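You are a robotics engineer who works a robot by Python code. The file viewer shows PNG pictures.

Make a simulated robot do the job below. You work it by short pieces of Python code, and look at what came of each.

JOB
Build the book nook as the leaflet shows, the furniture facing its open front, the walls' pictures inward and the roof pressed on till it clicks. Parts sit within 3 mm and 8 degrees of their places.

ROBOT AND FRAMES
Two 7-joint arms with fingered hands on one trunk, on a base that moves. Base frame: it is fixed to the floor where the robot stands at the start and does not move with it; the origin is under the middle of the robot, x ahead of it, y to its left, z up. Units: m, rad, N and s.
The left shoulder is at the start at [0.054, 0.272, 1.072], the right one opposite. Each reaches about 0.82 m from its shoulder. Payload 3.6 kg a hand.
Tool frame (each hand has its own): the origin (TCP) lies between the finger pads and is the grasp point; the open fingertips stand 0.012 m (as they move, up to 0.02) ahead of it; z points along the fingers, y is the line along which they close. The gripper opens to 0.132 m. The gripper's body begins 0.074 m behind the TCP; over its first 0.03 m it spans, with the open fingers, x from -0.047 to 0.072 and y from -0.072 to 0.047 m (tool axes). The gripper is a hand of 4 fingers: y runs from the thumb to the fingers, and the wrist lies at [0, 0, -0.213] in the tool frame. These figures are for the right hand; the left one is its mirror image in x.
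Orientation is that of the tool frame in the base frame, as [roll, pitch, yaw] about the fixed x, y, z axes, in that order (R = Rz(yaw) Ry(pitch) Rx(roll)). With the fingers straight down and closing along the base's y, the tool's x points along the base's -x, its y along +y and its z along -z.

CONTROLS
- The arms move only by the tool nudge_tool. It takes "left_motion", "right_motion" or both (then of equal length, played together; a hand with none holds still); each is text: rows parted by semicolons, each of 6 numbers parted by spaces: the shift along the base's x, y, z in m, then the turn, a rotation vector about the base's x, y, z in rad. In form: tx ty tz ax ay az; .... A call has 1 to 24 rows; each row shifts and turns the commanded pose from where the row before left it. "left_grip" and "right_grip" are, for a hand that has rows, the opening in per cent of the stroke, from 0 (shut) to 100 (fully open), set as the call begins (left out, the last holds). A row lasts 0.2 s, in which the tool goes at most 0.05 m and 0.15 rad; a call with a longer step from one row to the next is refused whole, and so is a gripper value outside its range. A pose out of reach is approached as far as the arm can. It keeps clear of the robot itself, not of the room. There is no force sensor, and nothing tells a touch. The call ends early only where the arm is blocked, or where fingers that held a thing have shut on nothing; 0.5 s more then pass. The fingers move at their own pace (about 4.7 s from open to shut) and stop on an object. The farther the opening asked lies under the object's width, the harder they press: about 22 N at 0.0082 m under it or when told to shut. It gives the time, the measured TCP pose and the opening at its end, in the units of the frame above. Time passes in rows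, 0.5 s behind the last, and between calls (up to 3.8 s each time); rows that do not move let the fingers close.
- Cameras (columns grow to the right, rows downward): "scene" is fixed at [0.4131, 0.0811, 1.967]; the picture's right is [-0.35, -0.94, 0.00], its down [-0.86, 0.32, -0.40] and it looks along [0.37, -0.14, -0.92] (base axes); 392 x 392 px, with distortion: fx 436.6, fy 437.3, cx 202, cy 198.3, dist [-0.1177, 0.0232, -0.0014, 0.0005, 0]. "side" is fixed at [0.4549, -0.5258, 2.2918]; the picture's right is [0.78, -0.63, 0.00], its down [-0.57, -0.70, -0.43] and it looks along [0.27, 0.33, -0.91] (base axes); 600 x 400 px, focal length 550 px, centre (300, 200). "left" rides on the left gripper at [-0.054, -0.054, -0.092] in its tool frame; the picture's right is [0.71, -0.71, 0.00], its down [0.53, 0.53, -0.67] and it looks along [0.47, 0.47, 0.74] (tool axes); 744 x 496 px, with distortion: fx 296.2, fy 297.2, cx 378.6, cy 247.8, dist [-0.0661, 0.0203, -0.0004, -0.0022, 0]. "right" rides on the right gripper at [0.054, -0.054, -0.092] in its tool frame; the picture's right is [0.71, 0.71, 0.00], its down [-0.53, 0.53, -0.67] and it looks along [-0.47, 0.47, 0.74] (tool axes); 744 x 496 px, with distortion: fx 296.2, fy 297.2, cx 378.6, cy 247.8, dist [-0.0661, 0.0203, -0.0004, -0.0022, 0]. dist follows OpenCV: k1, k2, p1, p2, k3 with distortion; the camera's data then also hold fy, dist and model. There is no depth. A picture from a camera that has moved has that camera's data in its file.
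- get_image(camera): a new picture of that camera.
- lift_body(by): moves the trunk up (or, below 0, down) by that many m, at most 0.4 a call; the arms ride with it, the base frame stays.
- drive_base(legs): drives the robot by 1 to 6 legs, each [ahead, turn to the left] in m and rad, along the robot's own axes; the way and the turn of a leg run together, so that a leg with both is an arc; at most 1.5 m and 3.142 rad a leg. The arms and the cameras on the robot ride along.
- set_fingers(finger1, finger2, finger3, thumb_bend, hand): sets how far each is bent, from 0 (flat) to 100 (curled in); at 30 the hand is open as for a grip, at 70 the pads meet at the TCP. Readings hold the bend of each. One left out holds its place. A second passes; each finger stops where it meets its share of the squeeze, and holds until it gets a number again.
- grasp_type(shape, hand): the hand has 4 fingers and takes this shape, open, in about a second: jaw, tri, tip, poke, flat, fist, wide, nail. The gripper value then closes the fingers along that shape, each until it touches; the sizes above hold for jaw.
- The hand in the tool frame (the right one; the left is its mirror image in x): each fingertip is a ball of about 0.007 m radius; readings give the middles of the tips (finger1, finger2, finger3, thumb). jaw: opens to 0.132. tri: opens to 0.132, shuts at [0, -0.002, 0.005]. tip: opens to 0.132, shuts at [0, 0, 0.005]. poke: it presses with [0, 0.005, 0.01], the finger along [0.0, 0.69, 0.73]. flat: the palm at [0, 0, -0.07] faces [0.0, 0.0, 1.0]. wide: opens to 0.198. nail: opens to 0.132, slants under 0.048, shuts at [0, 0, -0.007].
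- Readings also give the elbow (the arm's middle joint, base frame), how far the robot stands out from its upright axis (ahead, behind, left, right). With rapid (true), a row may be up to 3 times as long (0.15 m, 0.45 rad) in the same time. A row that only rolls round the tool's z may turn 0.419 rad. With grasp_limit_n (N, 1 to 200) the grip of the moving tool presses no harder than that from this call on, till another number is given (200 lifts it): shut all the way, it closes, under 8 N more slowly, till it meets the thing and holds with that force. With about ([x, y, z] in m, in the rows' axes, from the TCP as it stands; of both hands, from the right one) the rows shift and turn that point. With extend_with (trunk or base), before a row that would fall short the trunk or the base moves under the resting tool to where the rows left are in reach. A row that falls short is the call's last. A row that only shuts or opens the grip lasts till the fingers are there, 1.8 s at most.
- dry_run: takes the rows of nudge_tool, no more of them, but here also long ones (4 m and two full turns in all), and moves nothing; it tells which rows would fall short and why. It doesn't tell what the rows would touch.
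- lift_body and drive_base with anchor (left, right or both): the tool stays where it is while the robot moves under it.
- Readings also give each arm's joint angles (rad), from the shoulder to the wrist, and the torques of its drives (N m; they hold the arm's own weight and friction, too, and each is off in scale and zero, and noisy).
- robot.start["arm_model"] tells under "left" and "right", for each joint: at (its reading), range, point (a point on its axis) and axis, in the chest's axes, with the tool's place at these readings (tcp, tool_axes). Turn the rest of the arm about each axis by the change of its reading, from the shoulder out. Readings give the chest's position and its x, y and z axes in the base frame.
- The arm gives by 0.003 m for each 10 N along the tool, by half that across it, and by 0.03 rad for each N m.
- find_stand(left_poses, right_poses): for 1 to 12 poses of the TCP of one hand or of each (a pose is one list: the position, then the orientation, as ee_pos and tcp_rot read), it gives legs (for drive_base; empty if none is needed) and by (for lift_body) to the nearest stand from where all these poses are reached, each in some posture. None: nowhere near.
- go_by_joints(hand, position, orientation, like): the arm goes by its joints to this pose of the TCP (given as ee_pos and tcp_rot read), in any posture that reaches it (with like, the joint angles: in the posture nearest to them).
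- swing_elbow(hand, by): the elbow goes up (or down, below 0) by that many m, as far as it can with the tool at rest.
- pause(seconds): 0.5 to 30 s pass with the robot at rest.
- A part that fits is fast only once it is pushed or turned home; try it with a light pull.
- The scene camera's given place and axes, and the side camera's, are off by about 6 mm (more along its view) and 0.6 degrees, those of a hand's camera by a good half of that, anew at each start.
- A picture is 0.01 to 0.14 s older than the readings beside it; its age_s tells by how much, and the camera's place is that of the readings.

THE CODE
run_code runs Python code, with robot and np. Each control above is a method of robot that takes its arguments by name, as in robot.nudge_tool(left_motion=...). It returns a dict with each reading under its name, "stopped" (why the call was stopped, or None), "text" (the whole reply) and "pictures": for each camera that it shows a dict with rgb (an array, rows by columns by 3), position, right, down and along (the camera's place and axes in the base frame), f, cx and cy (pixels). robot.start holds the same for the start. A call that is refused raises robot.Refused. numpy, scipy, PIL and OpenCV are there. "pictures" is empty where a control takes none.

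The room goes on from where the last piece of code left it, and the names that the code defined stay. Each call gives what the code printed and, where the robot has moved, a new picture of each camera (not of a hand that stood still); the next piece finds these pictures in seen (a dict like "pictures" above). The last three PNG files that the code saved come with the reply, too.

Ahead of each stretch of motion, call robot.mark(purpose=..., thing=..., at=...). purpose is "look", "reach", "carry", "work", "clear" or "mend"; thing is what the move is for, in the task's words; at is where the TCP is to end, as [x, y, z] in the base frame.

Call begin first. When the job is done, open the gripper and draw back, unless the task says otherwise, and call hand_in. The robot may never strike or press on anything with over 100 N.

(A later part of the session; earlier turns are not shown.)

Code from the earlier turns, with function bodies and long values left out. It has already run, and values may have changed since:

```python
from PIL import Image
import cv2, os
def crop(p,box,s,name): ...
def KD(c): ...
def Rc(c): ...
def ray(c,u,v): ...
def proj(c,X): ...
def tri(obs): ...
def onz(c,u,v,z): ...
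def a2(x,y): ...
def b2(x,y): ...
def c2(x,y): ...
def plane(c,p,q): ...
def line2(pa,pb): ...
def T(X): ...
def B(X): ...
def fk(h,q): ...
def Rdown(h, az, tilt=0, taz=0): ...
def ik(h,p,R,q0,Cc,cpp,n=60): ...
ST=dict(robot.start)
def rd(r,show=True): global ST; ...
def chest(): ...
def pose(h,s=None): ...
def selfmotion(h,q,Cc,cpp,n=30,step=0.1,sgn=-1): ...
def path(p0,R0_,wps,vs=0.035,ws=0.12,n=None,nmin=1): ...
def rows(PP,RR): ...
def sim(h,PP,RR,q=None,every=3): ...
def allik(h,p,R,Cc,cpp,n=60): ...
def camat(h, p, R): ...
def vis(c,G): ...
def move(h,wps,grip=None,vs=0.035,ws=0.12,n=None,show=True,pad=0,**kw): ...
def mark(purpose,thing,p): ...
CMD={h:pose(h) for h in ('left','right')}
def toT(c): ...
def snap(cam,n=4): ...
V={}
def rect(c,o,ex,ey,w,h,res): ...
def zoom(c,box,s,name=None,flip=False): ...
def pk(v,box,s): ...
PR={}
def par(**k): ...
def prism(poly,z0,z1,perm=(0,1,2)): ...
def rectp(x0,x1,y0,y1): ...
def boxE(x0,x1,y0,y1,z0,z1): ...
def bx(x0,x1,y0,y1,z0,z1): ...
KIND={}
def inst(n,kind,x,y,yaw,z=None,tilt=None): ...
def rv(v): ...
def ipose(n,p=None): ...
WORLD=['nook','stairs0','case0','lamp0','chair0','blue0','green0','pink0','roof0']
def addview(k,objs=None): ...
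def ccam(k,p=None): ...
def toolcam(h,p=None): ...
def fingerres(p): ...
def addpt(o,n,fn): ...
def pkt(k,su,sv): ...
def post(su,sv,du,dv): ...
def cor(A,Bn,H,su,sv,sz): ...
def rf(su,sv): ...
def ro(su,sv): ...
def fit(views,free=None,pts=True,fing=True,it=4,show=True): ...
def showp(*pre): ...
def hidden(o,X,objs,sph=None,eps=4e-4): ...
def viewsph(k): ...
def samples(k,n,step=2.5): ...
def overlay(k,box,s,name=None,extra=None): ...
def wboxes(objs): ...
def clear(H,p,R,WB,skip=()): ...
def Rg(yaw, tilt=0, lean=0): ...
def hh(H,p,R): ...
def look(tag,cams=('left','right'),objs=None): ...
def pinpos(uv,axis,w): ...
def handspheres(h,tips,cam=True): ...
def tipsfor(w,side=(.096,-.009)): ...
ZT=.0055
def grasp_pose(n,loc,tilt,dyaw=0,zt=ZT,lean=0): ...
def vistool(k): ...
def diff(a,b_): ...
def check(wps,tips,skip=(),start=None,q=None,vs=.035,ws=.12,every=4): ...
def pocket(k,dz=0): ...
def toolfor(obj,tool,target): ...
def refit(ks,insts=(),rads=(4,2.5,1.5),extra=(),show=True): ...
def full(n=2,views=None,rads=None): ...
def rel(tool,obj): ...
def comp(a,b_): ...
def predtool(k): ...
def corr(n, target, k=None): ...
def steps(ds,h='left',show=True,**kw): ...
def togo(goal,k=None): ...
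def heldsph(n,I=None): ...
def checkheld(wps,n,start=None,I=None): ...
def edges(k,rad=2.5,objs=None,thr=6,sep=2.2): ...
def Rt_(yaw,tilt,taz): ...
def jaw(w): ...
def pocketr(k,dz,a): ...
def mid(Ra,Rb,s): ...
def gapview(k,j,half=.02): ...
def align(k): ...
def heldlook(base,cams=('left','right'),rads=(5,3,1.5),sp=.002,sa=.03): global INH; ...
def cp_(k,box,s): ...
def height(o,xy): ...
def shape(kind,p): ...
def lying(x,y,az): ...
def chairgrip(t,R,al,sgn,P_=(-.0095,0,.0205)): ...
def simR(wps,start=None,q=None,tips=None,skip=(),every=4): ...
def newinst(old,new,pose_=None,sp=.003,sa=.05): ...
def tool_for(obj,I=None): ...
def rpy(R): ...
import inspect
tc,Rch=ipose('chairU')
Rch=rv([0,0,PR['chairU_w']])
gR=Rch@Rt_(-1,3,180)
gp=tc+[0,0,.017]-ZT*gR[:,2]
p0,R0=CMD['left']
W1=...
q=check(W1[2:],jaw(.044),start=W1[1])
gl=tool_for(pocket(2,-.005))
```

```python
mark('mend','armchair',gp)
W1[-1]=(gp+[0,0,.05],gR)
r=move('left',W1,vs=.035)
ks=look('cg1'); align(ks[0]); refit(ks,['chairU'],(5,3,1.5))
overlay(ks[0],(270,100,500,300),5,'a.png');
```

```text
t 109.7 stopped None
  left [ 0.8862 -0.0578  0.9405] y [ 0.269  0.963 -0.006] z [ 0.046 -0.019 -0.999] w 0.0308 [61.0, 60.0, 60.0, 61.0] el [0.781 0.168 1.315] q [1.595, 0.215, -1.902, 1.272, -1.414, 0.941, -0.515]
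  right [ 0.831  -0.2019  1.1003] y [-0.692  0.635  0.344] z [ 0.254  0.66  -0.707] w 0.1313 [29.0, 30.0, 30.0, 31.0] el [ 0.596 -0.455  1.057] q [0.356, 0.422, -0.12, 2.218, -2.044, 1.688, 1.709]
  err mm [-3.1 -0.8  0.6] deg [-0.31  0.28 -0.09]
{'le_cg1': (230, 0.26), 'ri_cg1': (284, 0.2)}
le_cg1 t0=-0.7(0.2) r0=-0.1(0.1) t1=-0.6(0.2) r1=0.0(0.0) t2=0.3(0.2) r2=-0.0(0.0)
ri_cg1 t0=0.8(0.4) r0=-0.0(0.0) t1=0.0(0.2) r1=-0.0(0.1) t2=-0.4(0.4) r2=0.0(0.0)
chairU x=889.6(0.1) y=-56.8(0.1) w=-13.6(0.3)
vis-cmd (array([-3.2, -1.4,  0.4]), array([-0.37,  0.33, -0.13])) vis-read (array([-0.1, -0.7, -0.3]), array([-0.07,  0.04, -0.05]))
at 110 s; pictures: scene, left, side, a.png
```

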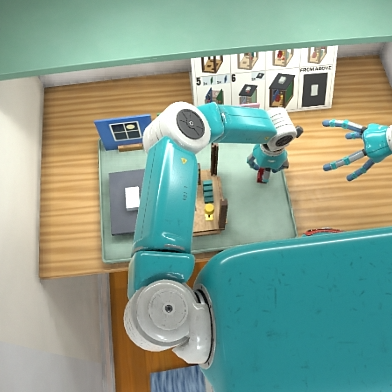

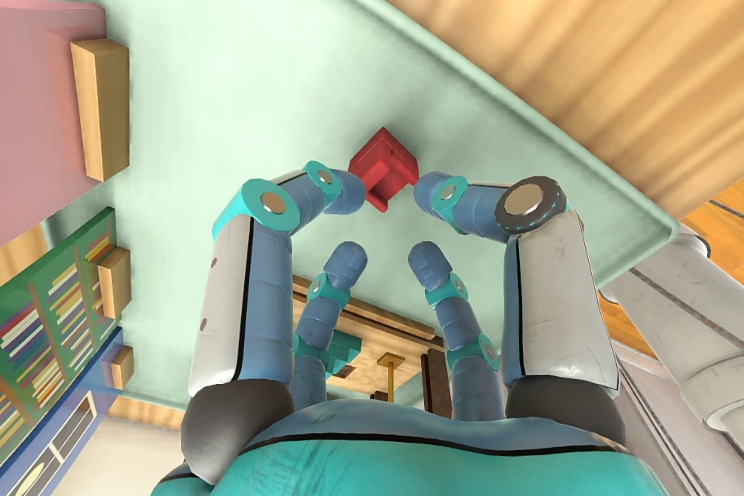

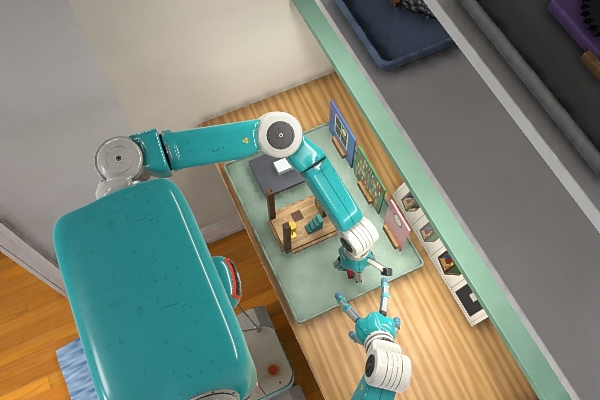

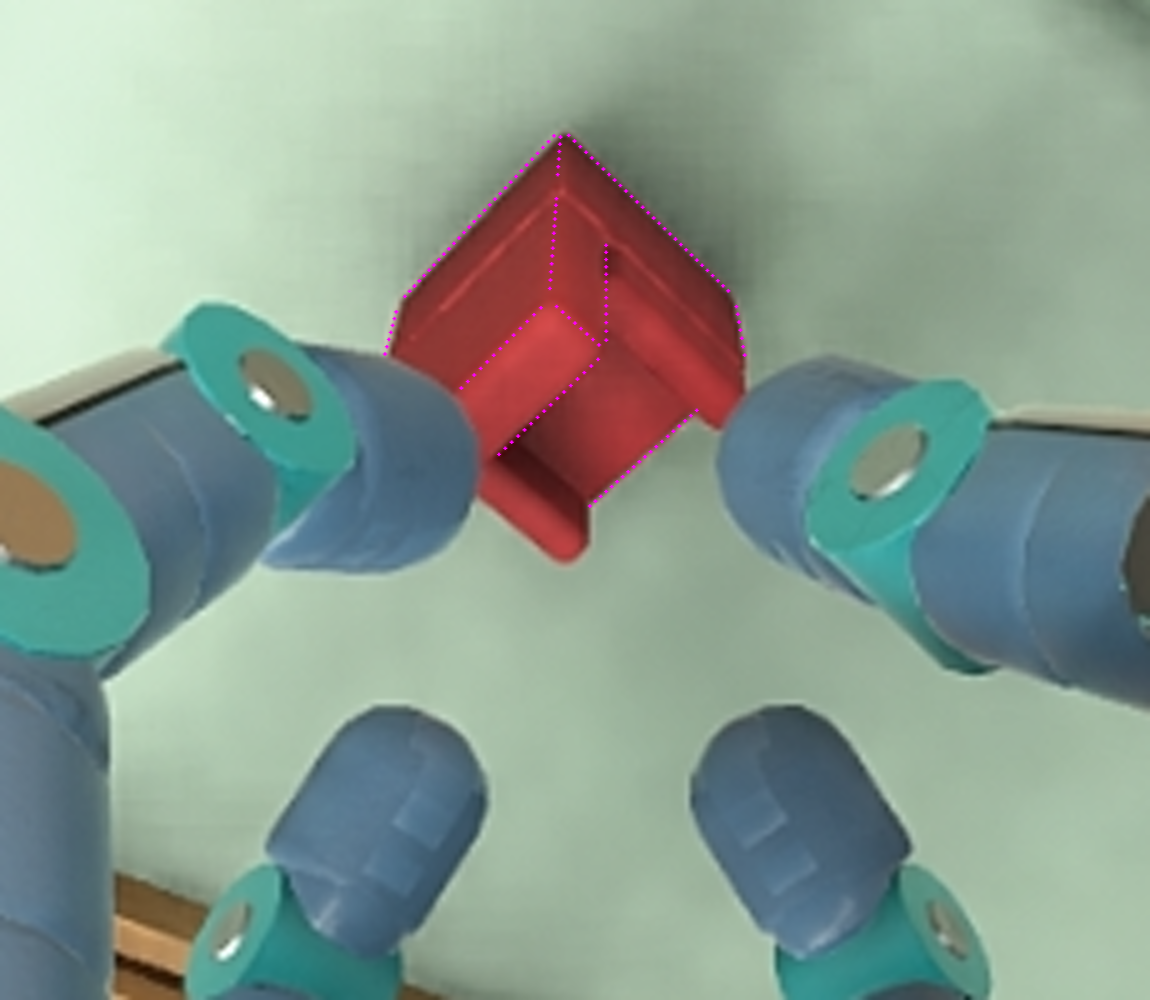

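```python
tc,Rch=ipose('chairU'); Rch=rv([0,0,PR['chairU_w']])
gR=Rch@Rt_(0,3,180); gp=tc+[0,0,.0165]-ZT*gR[:,2]
g=togo((gp,gR),ks[0]); g=(g[0]-[.001,0,0],g[1])
r=move('left',[(g[0]+[0,0,.04],g[1]),g],grip=34,vs=.014)
ks=look('cg2'); align(ks[0]); refit(ks,['chairU'],(4,3,1.5)); print(diff(vistool(ks[0]),(gp,gR)))
overlay(ks[0],(270,100,500,300),5,'a.png');
```

```text
t 111.1 stopped None
  left [ 0.8879 -0.0563  0.8908] y [0.236 0.972 0.004] z [ 0.055 -0.01  -0.998] w 0.0447 [56.0, 56.0, 56.0, 56.0] el [0.777 0.16  1.274] q [1.496, 0.138, -1.944, 1.141, -1.452, 0.899, -0.518]
  right [ 0.831  -0.2019  1.1002] y [-0.692  0.635  0.344] z [ 0.254  0.66  -0.707] w 0.1313 [29.0, 30.0, 30.0, 31.0] el [ 0.596 -0.455  1.057] q [0.356, 0.422, -0.12, 2.218, -2.044, 1.688, 1.709]
  err mm [-3.6 -0.9  1.8] deg [-0.23  0.06 -0.16]
{'le_cg2': (244, 0.48), 'ri_cg2': (257, 0.18)}
le_cg2 t0=-0.3(0.3) r0=-0.2(0.0) t1=-1.2(0.3) r1=-0.0(0.1) t2=0.3(0.2) r2=-0.1(0.0)
ri_cg2 t0=0.5(0.4) r0=-0.0(0.0) t1=0.2(0.2) r1=-0.0(0.1) t2=-0.3(0.4) r2=-0.0(0.0)
chairU x=889.2(0.2) y=-57.0(0.3) w=-13.0(0.2)
vis-cmd (array([-3.5, -1.9,  2.3]), array([-0.37,  0.13, -0.3 ])) vis-read (array([ 0.1, -0.9,  0.5]), array([-0.14,  0.07, -0.15]))
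(array([-1.3, -0.4,  1.9]), array([ 0.01, -0.18, -0.17]))
at 111 s; pictures: scene, left, side, a.png
```

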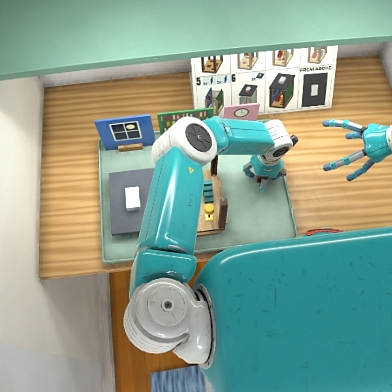

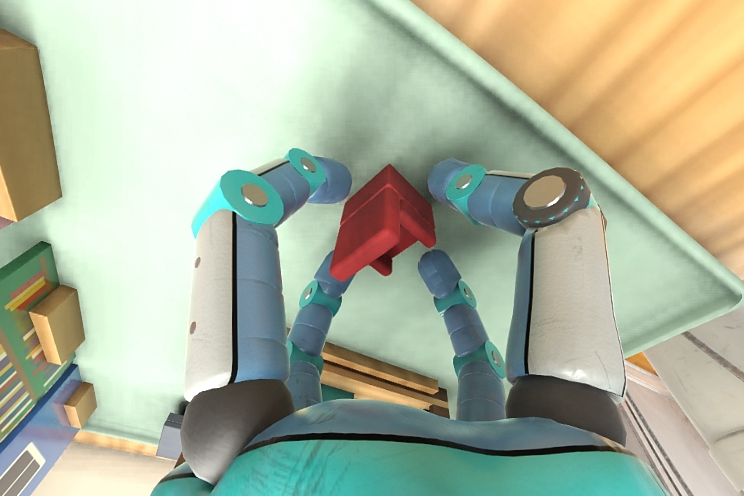

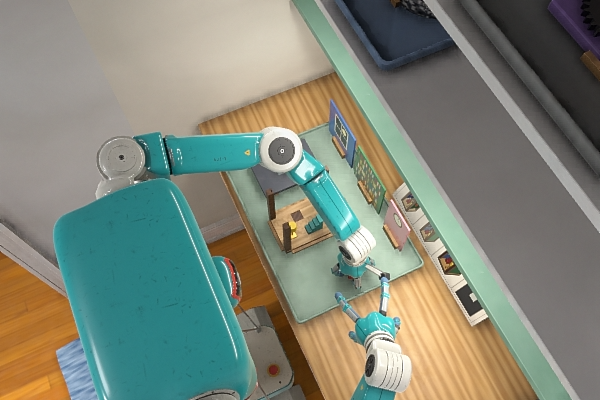

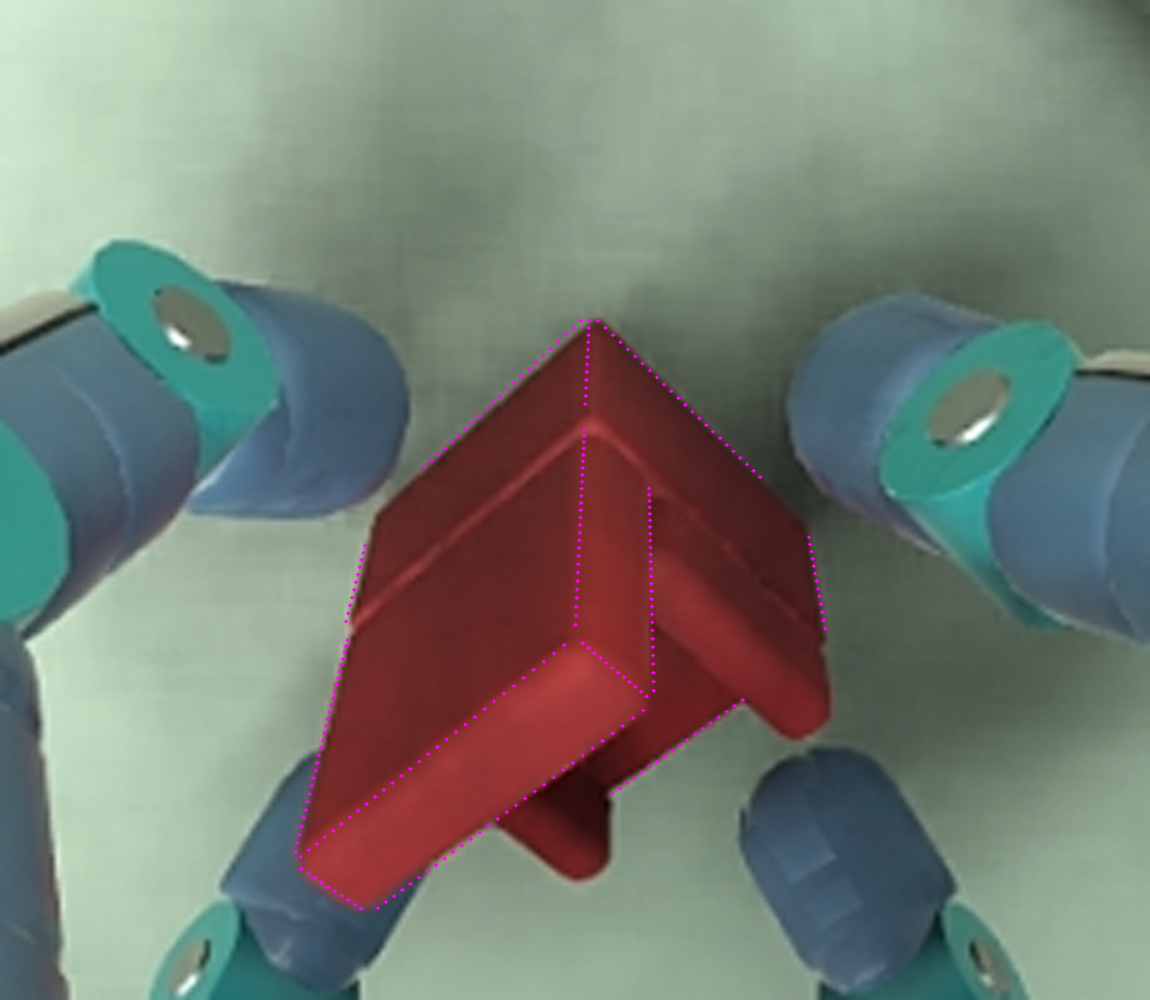

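```python
r=steps([[.001,.0003,-.0018],[0,0,0],[0,0,0],[0,0,0],[0,0,0]],left_grip=0,grasp_limit_n=9)
INH=rel((gp,gR),ipose('chairU'))
ks,n=heldlook('chair'); print(INH[0], ST['left_width'], ST['left_bend'], ST.get('left_tips'))
overlay(ks[0],(270,100,500,300),5,'a.png');
```

```text
t 112.6 None [ 0.8898 -0.0575  0.8884] err (array([-2.8, -2.5,  1.2]), array([-0.23,  0.06, -0.16])) w 0.0233 [63.0, 63.0, 63.0, 63.0] tq [14.11, 2.0, 4.75, -1.45, 0.11, 0.0, 0.12]
{'le_42': (198, 0.36), 'ri_42': (273, 0.2)}
le_42 t0=0.6(0.3) r0=-0.0(0.1) t1=-0.4(0.4) r1=0.0(0.1) t2=0.5(0.4) r2=-0.0(0.0)
ri_42 t0=0.6(0.4) r0=-0.0(0.0) t1=0.1(0.2) r1=-0.0(0.1) t2=-0.4(0.4) r2=-0.0(0.0)
chair42 x=890.8(0.3) y=-55.0(0.4) z=866.9(0.4) w=-13.6(0.2) a=-0.2(0.2) b=0.2(0.2)
vis-cmd (array([-2.2, -1.1,  1.1]), array([-0.25,  0.12, -0.25])) vis-read (array([ 0.6,  1.5, -0.1]), array([-0.02,  0.06, -0.09]))
in-hand change (array([-0.2,  1.3, -0.6]), array([0.38, 0.27, 0.46]))
[0.001  0.001  0.0213] 0.0233 [63.0, 63.0, 63.0, 63.0] None
at 113 s; pictures: scene, left, side, a.png
```

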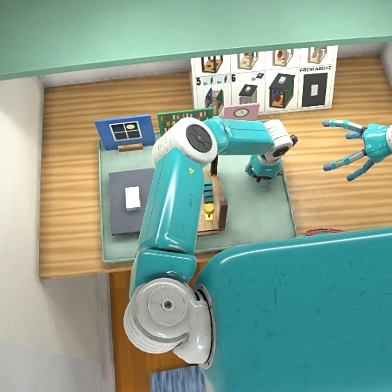

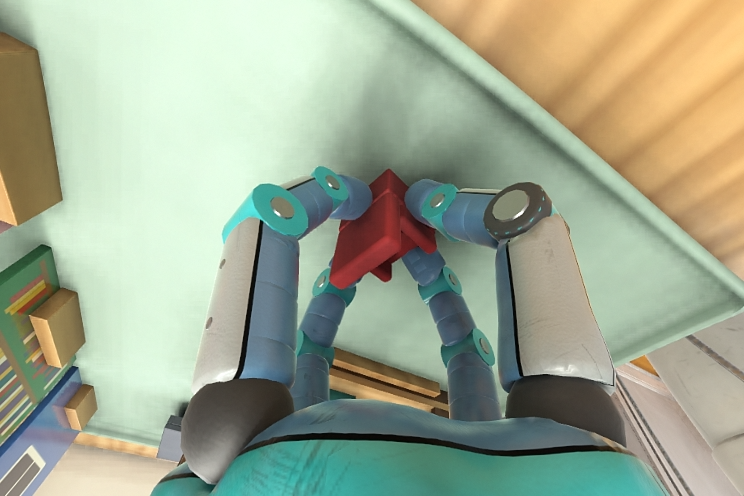

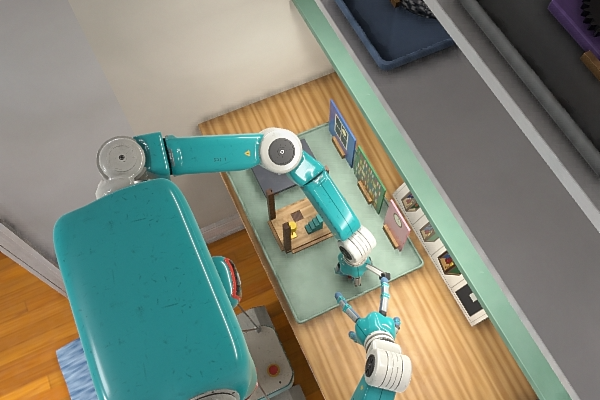

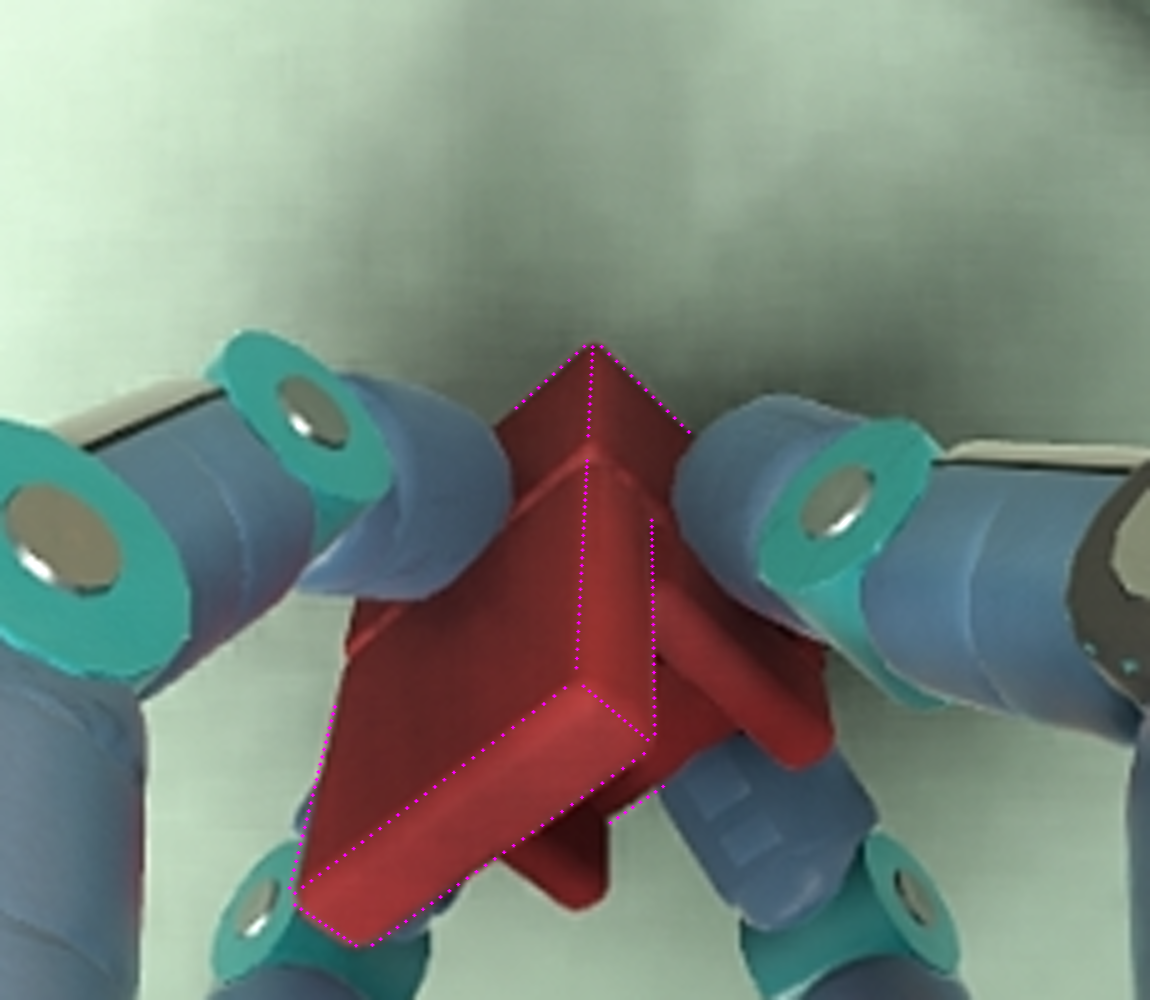

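```python
gl=tool_for(pocket(2,0)); p0,R0=CMD['left']
W=[(p0+[0,0,.03],R0),((.858,-.005,1.005),mid(R0,gl[1],.3)),((.832,.09,1.045),mid(R0,gl[1],.7)),(gl[0]+[0,-.007,.11],gl[1]),(gl[0]+[0,0,.06],gl[1]),(gl[0]+[0,0,.012],gl[1])]
check(W,jaw(.024),skip=(n,)); checkheld(W,n);
```

```text
clear [(0.0063, 2, 0.0, 'tray'), (0.0083, 0, 0.96, 'caseF'), (0.0087, 4, 0.96, 'nook'), (0.0142, 3, 1.0, 'lampF'), (0.0159, 3, 1.0, 'stairs13')]
  elbow max [0.787 0.351 1.43 ] min [0.747 0.156 1.269] end [0.766 0.336 1.346] q [ 1.56  0.75 -2.14  1.9  -1.84  0.74 -0.01] qmax [ 1.83  0.88 -1.91  2.06 -1.42  0.94 -0.01] qmin [ 1.48  0.13 -2.14  1.11 -1.84  0.74 -0.54] ikerr 0.0001
  held [(107, 'nook'), (107, 'nook'), (108, 'nook'), (106, 'nook'), (100, 'nook'), (91, 'nook'), (81, 'nook'), (71, 'nook'), (63, 'nook'), (54, 'nook'), (50, 'nook'), (53, 'nook'), (52, 'nook'), (49, 'nook'), (50, 'nook'), (47, 'nook'), (43, 'nook'), (32, 'lampF'), (28, 'lampF'), (28, 'lampF'), (25, 'stairs13'), (12, 'nook')]
at 113 s; pictures: none, as the robot has not moved
```

```python
mark('carry','armchair',tool_for(pocket(2,-.005))[0])
W[-1]=(gl[0]+[0,0,.007],gl[1])
r=move('left',W,vs=.03)
ks,n=heldlook('chair'); print(diff(ipose(n),pocket(2)))
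overlay(ks[0],(270,100,500,300),5,'b.png'); gapview(ks[0],2,.025)
```

```text
t 116.1 stopped None
  left [0.8192 0.1518 0.9144] y [-0.001  1.     0.009] z [ 0.052  0.009 -0.999] w 0.0233 [63.0, 63.0, 63.0, 63.0] el [0.765 0.337 1.351] q [1.562, 0.744, -2.15, 1.902, -1.852, 0.733, 0.0]
  right [ 0.8309 -0.202   1.1006] y [-0.692  0.635  0.344] z [ 0.254  0.66  -0.707] w 0.1313 [29.0, 30.0, 30.0, 31.0] el [ 0.596 -0.453  1.055] q [0.349, 0.419, -0.122, 2.217, -2.049, 1.684, 1.702]
  err mm [-3.1  1.   3. ] deg [ 0.13  0.3  -0.24]
{'le_43': (739, 0.24), 'ri_43': (449, 0.16)}
le_43 t0=-0.3(0.0) r0=0.0(0.0) t1=-1.1(0.0) r1=-0.0(0.0) t2=0.8(0.0) r2=0.0(0.0)
ri_43 t0=0.9(0.3) r0=-0.0(0.0) t1=0.1(0.3) r1=-0.0(0.0) t2=-0.3(0.4) r2=0.0(0.0)
chair43 x=818.8(0.2) y=150.9(0.2) z=893.7(0.3) w=0.3(0.2) a=0.1(0.2) b=0.5(0.2)
vis-cmd (array([-3.5, -0.9,  3.5]), array([ 0.14,  0.3 , -0.22])) vis-read (array([-0.4, -2. ,  0.5]), array([0.01, 0.01, 0.02]))
in-hand change (array([ 0.1, -0.1, -0.2]), array([ 0.03,  0.19, -0.12]))
(array([-3.7, -1. , 10.7]), array([ 0.11,  0.49, -0.1 ]))
at 116 s; pictures: scene, left, side, b.png, a.png
```

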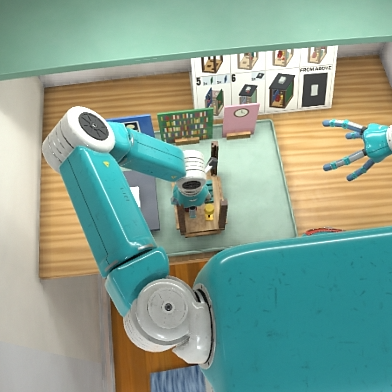

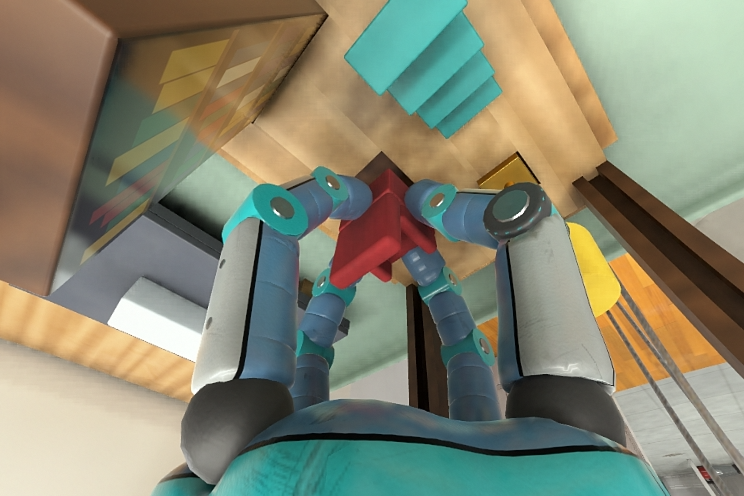

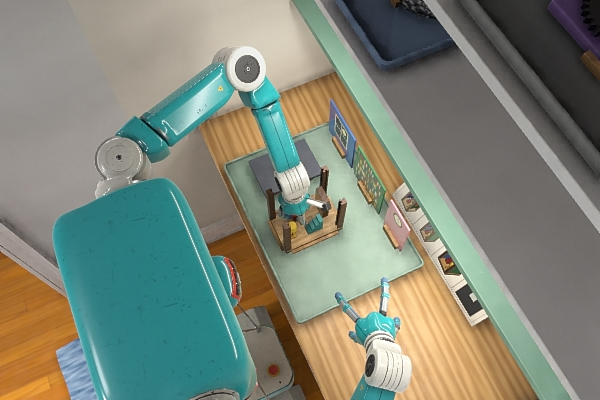

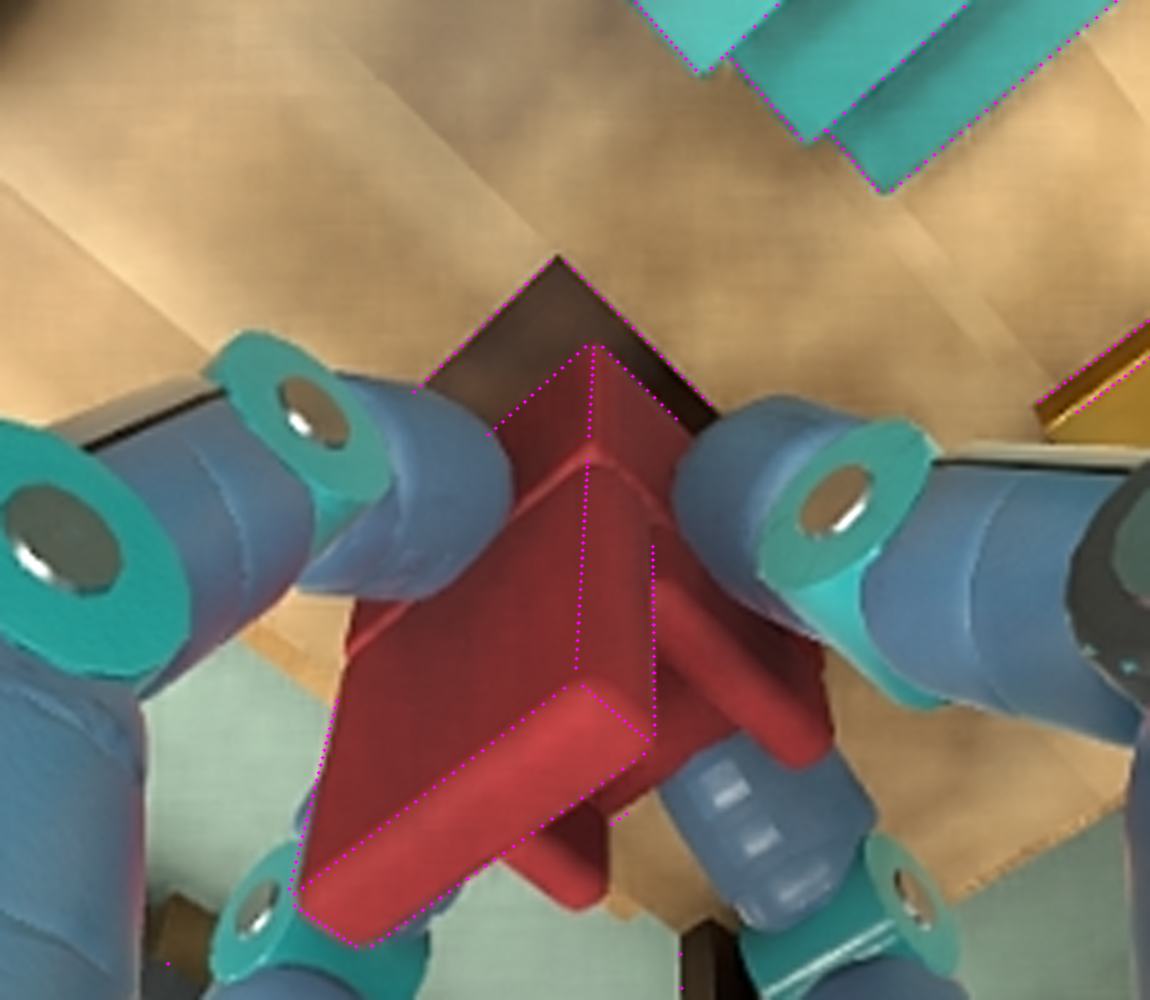

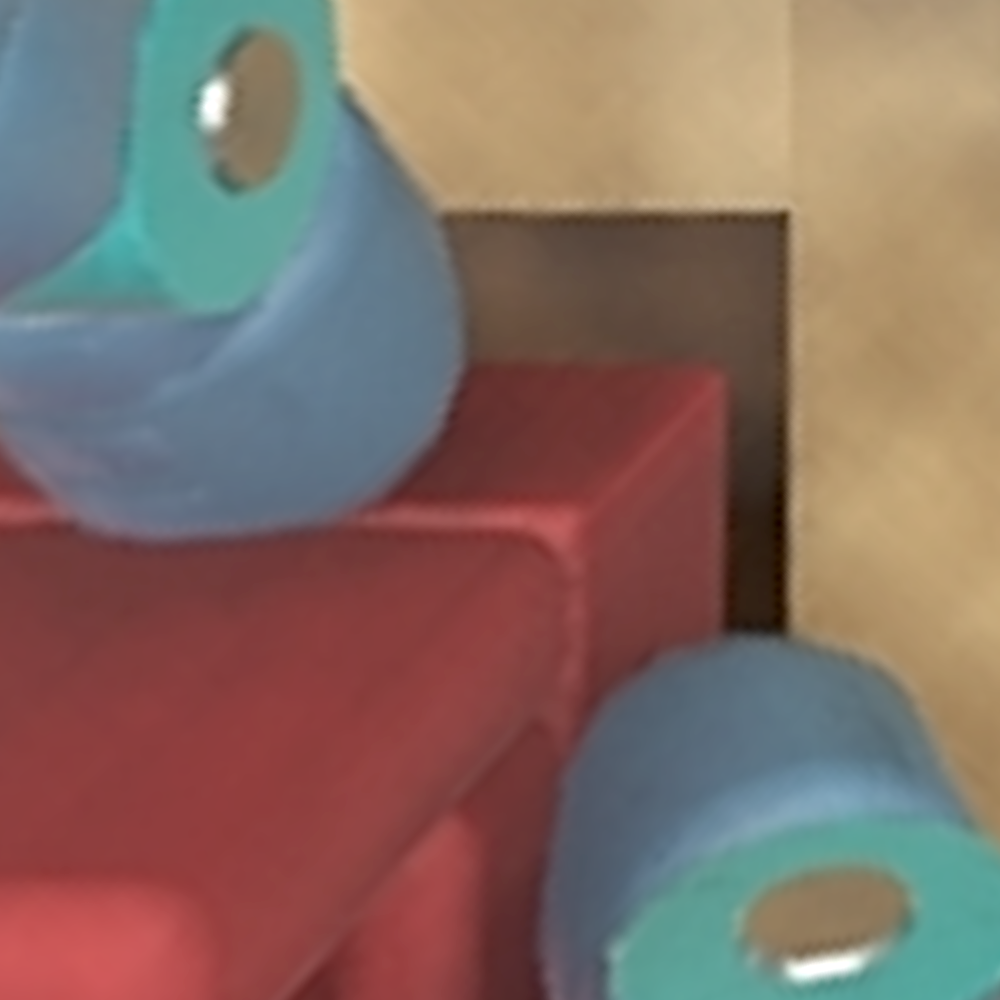

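```python
r=steps([[.0018,.0005,-.004],[.0012,.0003,-.003],[0,0,-.0015]])
ks,n=heldlook('chair',sp=.0005,sa=.01); print(diff(ipose(n),pocket(2)))
gapview(ks[0],2,.025)
```

```text
t 117.2 None [0.8228 0.1506 0.9048] err (array([-2.6, -0.9,  1.9]), array([ 0.13,  0.18, -0.24])) w 0.0233 [63.0, 63.0, 63.0, 63.0] tq [12.91, 2.66, 4.2, -0.03, 0.03, 0.01, 0.12]
{'le_44': (678, 0.31), 'ri_44': (423, 0.16)}
le_44 t0=0.3(0.0) r0=-0.0(0.0) t1=-0.1(0.0) r1=0.0(0.0) t2=-1.5(0.0) r2=0.1(0.0)
ri_44 t0=0.8(0.3) r0=-0.0(0.1) t1=0.2(0.3) r1=-0.0(0.0) t2=-0.3(0.4) r2=0.0(0.0)
chair44 x=822.8(0.2) y=151.8(0.3) z=883.3(0.2) w=0.3(0.2) a=0.1(0.3) b=0.2(0.2)
vis-cmd (array([-2.6, -1. ,  1.7]), array([ 0.14,  0.27, -0.23])) vis-read (array([-0.1, -0. , -0.2]), array([0.  , 0.09, 0.01]))
in-hand change (array([-0.1,  0.1,  0.2]), array([ 0.02, -0.26,  0.03]))
(array([ 0.3, -0.2,  0.2]), array([ 0.09,  0.2 , -0.15]))
at 117 s; pictures: scene, left, side, a.png
```

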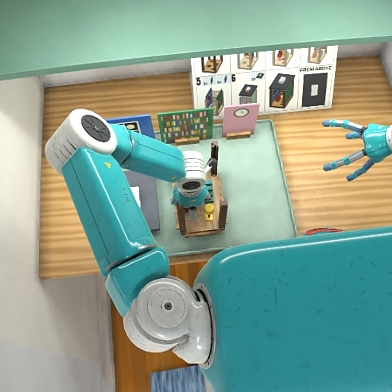

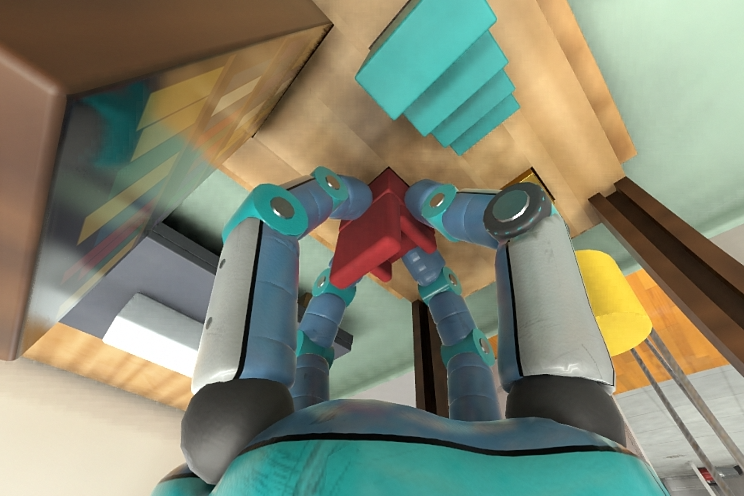

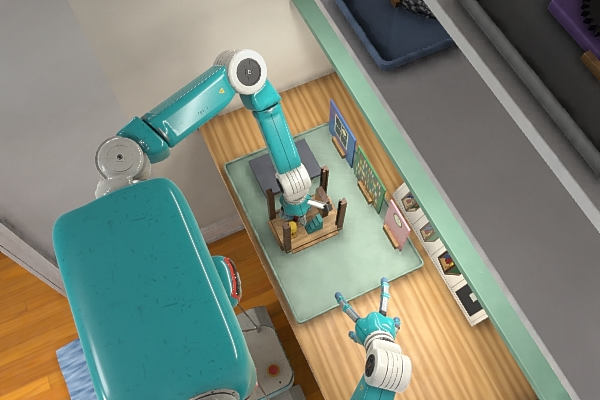

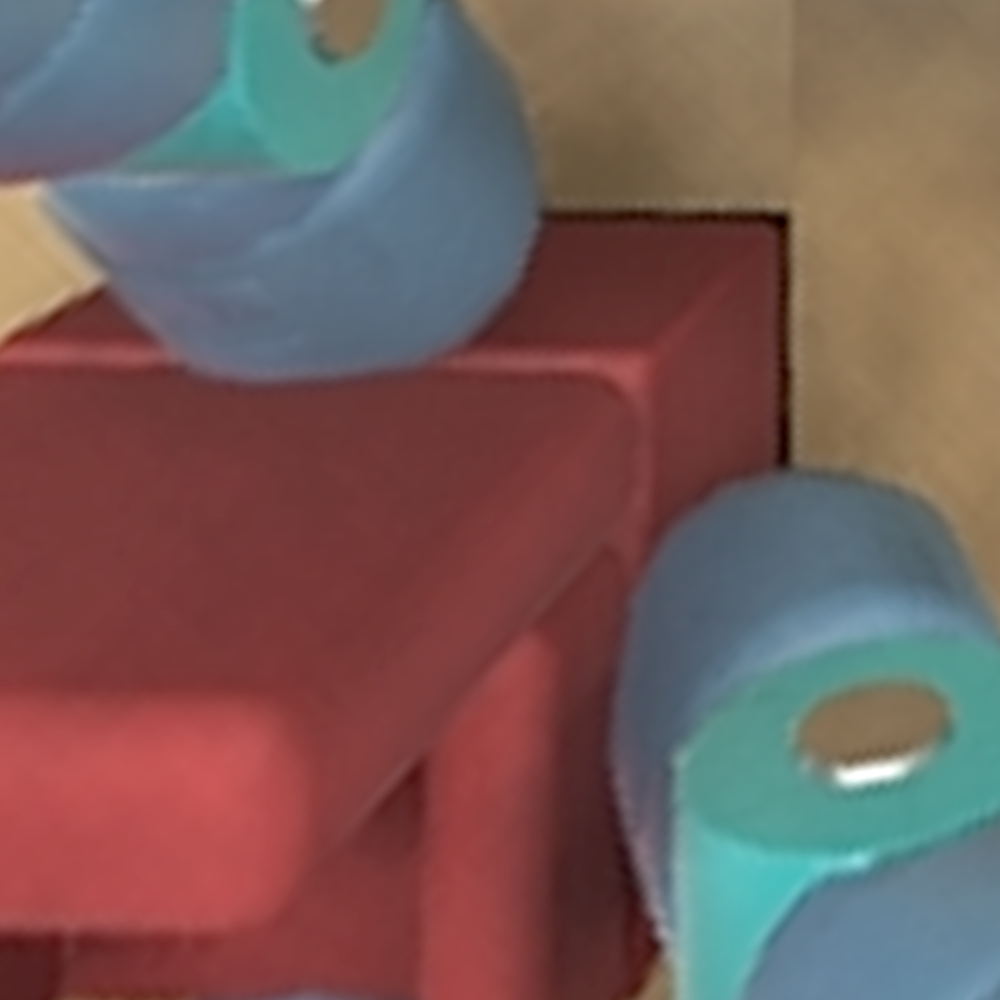

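```python
r=steps([[0,0,-.0012],[0,0,-.0015],[0,0,-.0017],[0,0,-.0012]])
ks,n=heldlook('chair',sp=.0005,sa=.01); print(diff(ipose(n),pocket(2)))
gapview(ks[0],2,.025)
```

```text
t 118.2 None [0.8217 0.1521 0.8987] err (array([-3.6,  0.5,  1.4]), array([ 0.13,  0.24, -0.24])) w 0.0233 [63.0, 63.0, 63.0, 63.0] tq [12.77, 2.08, 4.52, -0.14, 0.05, -0.17, 0.04]
{'le_45': (668, 0.3), 'ri_45': (423, 0.16)}
le_45 t0=0.2(0.0) r0=-0.0(0.0) t1=-0.4(0.0) r1=0.1(0.0) t2=-0.5(0.0) r2=-0.0(0.0)
ri_45 t0=0.8(0.3) r0=-0.0(0.0) t1=0.2(0.3) r1=-0.0(0.0) t2=-0.3(0.4) r2=0.0(0.0)
chair45 x=822.4(0.2) y=152.3(0.3) z=877.2(0.2) w=0.3(0.3) a=-0.3(0.3) b=0.6(0.3)
vis-cmd (array([-3. , -0.4,  1. ]), array([ 0.12,  0.32, -0.2 ])) vis-read (array([ 0.6, -1. , -0.4]), array([-0.01,  0.08,  0.04]))
in-hand change (array([ 0. ,  0. , -0.2]), array([0.42, 0.34, 0.02]))
(array([-0.1,  0.4, -5.9]), array([-0.35,  0.58, -0.15]))
at 118 s; pictures: scene, left, side, a.png
```

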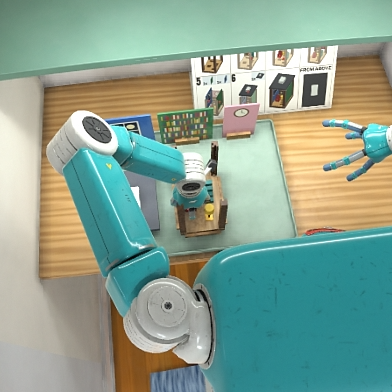

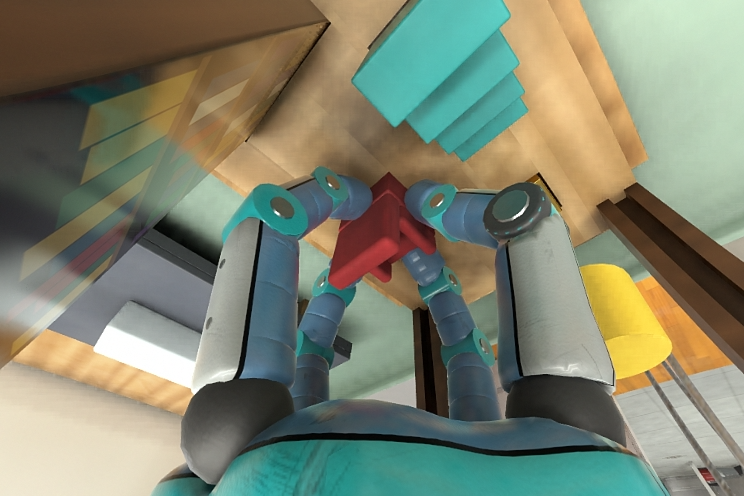

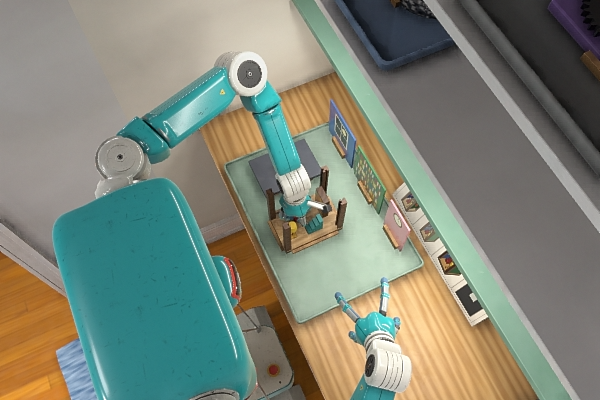

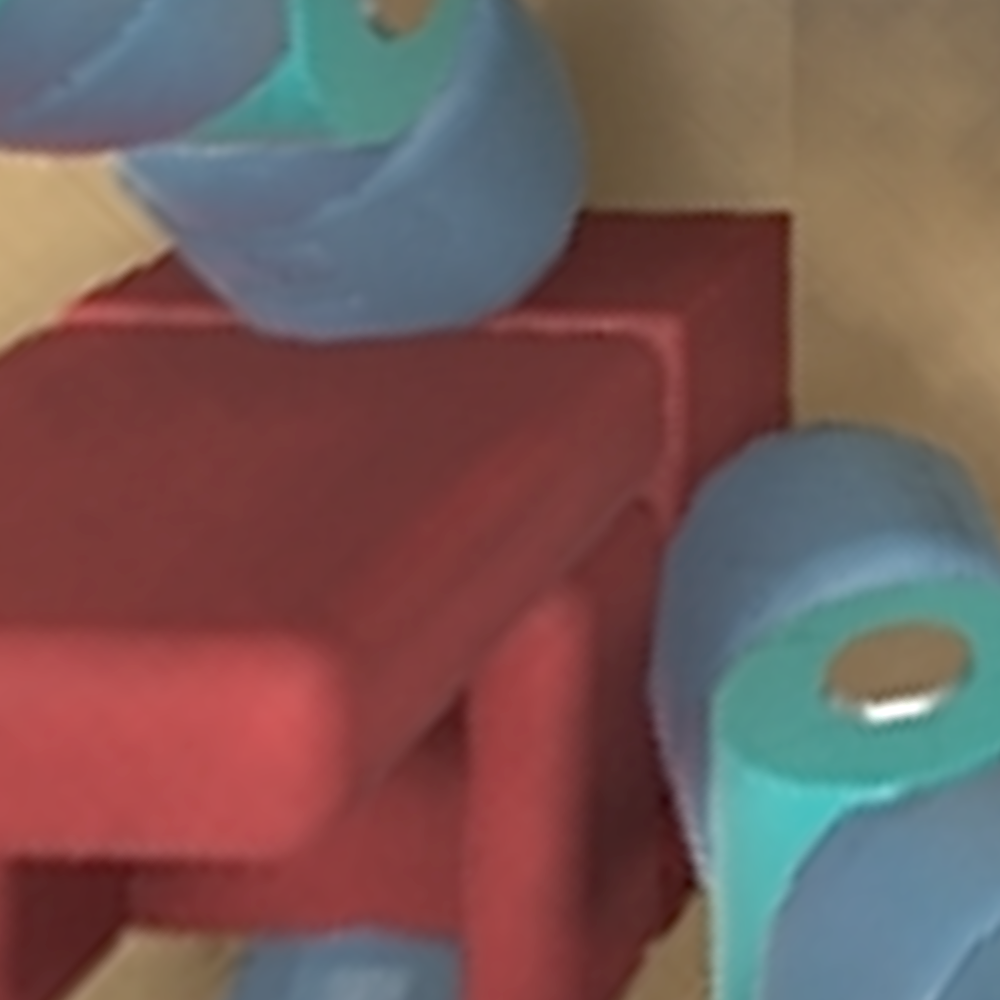

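```python
kr=ks[1]; zoom(V[kr],(0,270,400,470),4,'a.png')
print([k for k in V if k[:2]=='ri'])
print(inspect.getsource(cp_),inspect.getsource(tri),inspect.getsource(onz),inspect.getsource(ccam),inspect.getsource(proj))
print({k:v for k,v in ST.items() if k not in('text',)})
print(shape(KIND['caseF'],PR)[1],ipose('caseF')[0],shape(KIND['lampF'],PR)[1],ipose('lampF')[0])
print([j['range'] for j in robot.start['arm_model']['left']['joints']] if 'joints' in robot.start['arm_model']['left'] else robot.start['arm_model']['left'])
```

```text
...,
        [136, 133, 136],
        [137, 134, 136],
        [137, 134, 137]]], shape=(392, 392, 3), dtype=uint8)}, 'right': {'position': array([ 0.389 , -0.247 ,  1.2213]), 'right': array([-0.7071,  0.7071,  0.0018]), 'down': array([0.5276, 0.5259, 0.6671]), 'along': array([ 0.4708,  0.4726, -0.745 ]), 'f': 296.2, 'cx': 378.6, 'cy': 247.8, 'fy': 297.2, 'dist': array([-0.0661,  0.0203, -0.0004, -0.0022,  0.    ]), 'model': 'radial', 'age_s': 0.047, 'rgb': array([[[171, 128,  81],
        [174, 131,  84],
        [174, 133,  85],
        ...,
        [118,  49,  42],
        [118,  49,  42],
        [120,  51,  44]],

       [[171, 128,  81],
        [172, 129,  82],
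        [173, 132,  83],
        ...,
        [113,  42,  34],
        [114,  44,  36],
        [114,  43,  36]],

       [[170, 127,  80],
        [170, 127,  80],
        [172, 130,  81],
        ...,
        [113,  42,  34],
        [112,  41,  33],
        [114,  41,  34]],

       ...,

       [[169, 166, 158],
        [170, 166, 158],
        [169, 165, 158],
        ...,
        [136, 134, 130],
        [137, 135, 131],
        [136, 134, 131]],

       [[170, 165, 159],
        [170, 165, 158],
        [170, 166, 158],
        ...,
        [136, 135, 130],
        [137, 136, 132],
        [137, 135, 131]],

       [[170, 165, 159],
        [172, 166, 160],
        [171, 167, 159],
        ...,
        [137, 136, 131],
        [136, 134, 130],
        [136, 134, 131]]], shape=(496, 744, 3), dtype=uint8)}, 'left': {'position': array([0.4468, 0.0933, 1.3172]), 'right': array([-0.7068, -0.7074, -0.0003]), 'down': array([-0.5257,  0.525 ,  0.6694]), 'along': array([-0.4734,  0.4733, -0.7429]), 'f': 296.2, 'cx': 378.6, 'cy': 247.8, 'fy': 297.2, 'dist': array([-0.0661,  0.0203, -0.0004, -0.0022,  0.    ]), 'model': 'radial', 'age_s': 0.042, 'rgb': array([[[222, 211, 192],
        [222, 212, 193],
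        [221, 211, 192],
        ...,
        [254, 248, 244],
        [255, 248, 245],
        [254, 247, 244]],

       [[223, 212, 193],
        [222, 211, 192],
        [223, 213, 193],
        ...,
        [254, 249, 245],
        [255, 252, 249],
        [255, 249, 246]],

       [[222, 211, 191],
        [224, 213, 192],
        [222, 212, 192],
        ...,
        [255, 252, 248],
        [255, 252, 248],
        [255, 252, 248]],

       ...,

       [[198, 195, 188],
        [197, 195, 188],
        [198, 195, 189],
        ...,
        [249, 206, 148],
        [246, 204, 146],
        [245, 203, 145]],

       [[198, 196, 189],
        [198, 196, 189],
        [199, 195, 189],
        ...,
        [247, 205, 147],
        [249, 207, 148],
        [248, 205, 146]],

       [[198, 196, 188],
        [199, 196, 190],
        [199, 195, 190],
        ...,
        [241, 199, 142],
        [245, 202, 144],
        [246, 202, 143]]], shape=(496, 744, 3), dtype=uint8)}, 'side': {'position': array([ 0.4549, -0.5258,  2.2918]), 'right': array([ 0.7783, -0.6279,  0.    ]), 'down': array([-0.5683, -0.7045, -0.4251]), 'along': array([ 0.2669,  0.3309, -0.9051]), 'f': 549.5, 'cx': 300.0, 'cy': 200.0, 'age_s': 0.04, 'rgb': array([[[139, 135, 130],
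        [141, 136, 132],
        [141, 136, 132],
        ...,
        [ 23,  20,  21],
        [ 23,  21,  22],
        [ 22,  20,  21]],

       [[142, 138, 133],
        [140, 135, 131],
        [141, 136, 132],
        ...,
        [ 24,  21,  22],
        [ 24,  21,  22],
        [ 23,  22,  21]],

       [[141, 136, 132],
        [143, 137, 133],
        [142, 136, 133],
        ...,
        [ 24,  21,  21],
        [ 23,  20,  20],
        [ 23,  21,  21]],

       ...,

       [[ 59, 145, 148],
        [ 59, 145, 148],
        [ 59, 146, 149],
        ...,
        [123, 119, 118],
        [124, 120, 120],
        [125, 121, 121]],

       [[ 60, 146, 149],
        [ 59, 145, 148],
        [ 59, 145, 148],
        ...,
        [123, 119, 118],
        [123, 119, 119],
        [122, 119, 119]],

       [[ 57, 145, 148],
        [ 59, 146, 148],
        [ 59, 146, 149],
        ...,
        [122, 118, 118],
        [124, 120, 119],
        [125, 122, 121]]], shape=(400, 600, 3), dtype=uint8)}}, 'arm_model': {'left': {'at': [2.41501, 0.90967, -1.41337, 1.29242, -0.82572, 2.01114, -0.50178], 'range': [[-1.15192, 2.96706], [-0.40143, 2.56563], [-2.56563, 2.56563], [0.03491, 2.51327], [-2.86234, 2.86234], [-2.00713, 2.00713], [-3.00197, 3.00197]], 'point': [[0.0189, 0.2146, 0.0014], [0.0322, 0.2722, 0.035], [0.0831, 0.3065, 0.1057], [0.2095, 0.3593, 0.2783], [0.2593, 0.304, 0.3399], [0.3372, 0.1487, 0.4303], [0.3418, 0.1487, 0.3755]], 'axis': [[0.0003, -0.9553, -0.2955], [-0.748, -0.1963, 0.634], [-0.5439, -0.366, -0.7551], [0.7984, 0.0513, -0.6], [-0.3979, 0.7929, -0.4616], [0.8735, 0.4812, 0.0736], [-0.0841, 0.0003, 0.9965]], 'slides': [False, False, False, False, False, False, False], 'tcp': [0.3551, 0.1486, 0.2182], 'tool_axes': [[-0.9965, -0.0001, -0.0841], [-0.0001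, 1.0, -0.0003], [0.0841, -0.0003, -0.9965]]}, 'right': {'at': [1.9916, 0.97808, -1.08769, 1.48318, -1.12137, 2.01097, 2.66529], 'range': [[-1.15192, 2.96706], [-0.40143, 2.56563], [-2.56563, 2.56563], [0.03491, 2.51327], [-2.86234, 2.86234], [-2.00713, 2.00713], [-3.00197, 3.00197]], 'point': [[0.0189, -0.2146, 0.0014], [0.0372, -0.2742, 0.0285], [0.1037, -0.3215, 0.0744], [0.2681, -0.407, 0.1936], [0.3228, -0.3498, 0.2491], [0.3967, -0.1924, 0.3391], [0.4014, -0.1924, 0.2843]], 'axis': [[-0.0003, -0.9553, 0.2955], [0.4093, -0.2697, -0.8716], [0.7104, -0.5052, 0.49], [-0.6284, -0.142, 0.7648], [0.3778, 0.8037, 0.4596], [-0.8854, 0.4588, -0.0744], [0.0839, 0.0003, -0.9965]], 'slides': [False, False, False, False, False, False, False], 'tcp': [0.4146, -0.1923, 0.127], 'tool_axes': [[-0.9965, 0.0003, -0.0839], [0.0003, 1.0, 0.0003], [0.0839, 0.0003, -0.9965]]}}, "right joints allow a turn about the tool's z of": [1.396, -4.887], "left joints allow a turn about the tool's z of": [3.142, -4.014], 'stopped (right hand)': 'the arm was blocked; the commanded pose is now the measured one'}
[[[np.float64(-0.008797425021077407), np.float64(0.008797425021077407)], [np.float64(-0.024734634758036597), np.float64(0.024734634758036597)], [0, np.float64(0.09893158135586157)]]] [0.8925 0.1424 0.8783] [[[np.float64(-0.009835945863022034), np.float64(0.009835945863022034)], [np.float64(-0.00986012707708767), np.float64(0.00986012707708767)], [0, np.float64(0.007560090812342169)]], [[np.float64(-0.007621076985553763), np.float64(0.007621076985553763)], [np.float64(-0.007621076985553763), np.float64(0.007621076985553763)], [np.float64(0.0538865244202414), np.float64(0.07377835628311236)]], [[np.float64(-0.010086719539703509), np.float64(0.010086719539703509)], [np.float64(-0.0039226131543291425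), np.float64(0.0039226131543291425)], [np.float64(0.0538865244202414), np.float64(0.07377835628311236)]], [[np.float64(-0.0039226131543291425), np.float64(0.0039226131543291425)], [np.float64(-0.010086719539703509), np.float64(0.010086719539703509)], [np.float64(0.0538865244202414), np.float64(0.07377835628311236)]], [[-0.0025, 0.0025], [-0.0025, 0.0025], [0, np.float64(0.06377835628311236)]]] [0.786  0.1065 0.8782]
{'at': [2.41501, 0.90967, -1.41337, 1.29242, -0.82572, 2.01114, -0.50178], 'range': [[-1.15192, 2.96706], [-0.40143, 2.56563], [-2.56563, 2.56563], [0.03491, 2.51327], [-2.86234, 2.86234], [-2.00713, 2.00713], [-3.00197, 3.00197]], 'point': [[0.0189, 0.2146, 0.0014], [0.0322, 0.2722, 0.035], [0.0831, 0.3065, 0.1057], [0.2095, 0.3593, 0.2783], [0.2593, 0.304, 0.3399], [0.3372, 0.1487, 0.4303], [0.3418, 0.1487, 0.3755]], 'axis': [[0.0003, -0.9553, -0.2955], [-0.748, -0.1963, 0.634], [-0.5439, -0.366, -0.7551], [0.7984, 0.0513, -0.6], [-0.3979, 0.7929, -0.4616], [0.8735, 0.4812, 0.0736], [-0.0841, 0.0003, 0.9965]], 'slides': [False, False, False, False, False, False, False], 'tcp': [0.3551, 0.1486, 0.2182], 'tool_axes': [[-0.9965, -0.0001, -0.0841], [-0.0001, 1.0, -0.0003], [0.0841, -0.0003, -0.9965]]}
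at 118 s; pictures: a.png
```

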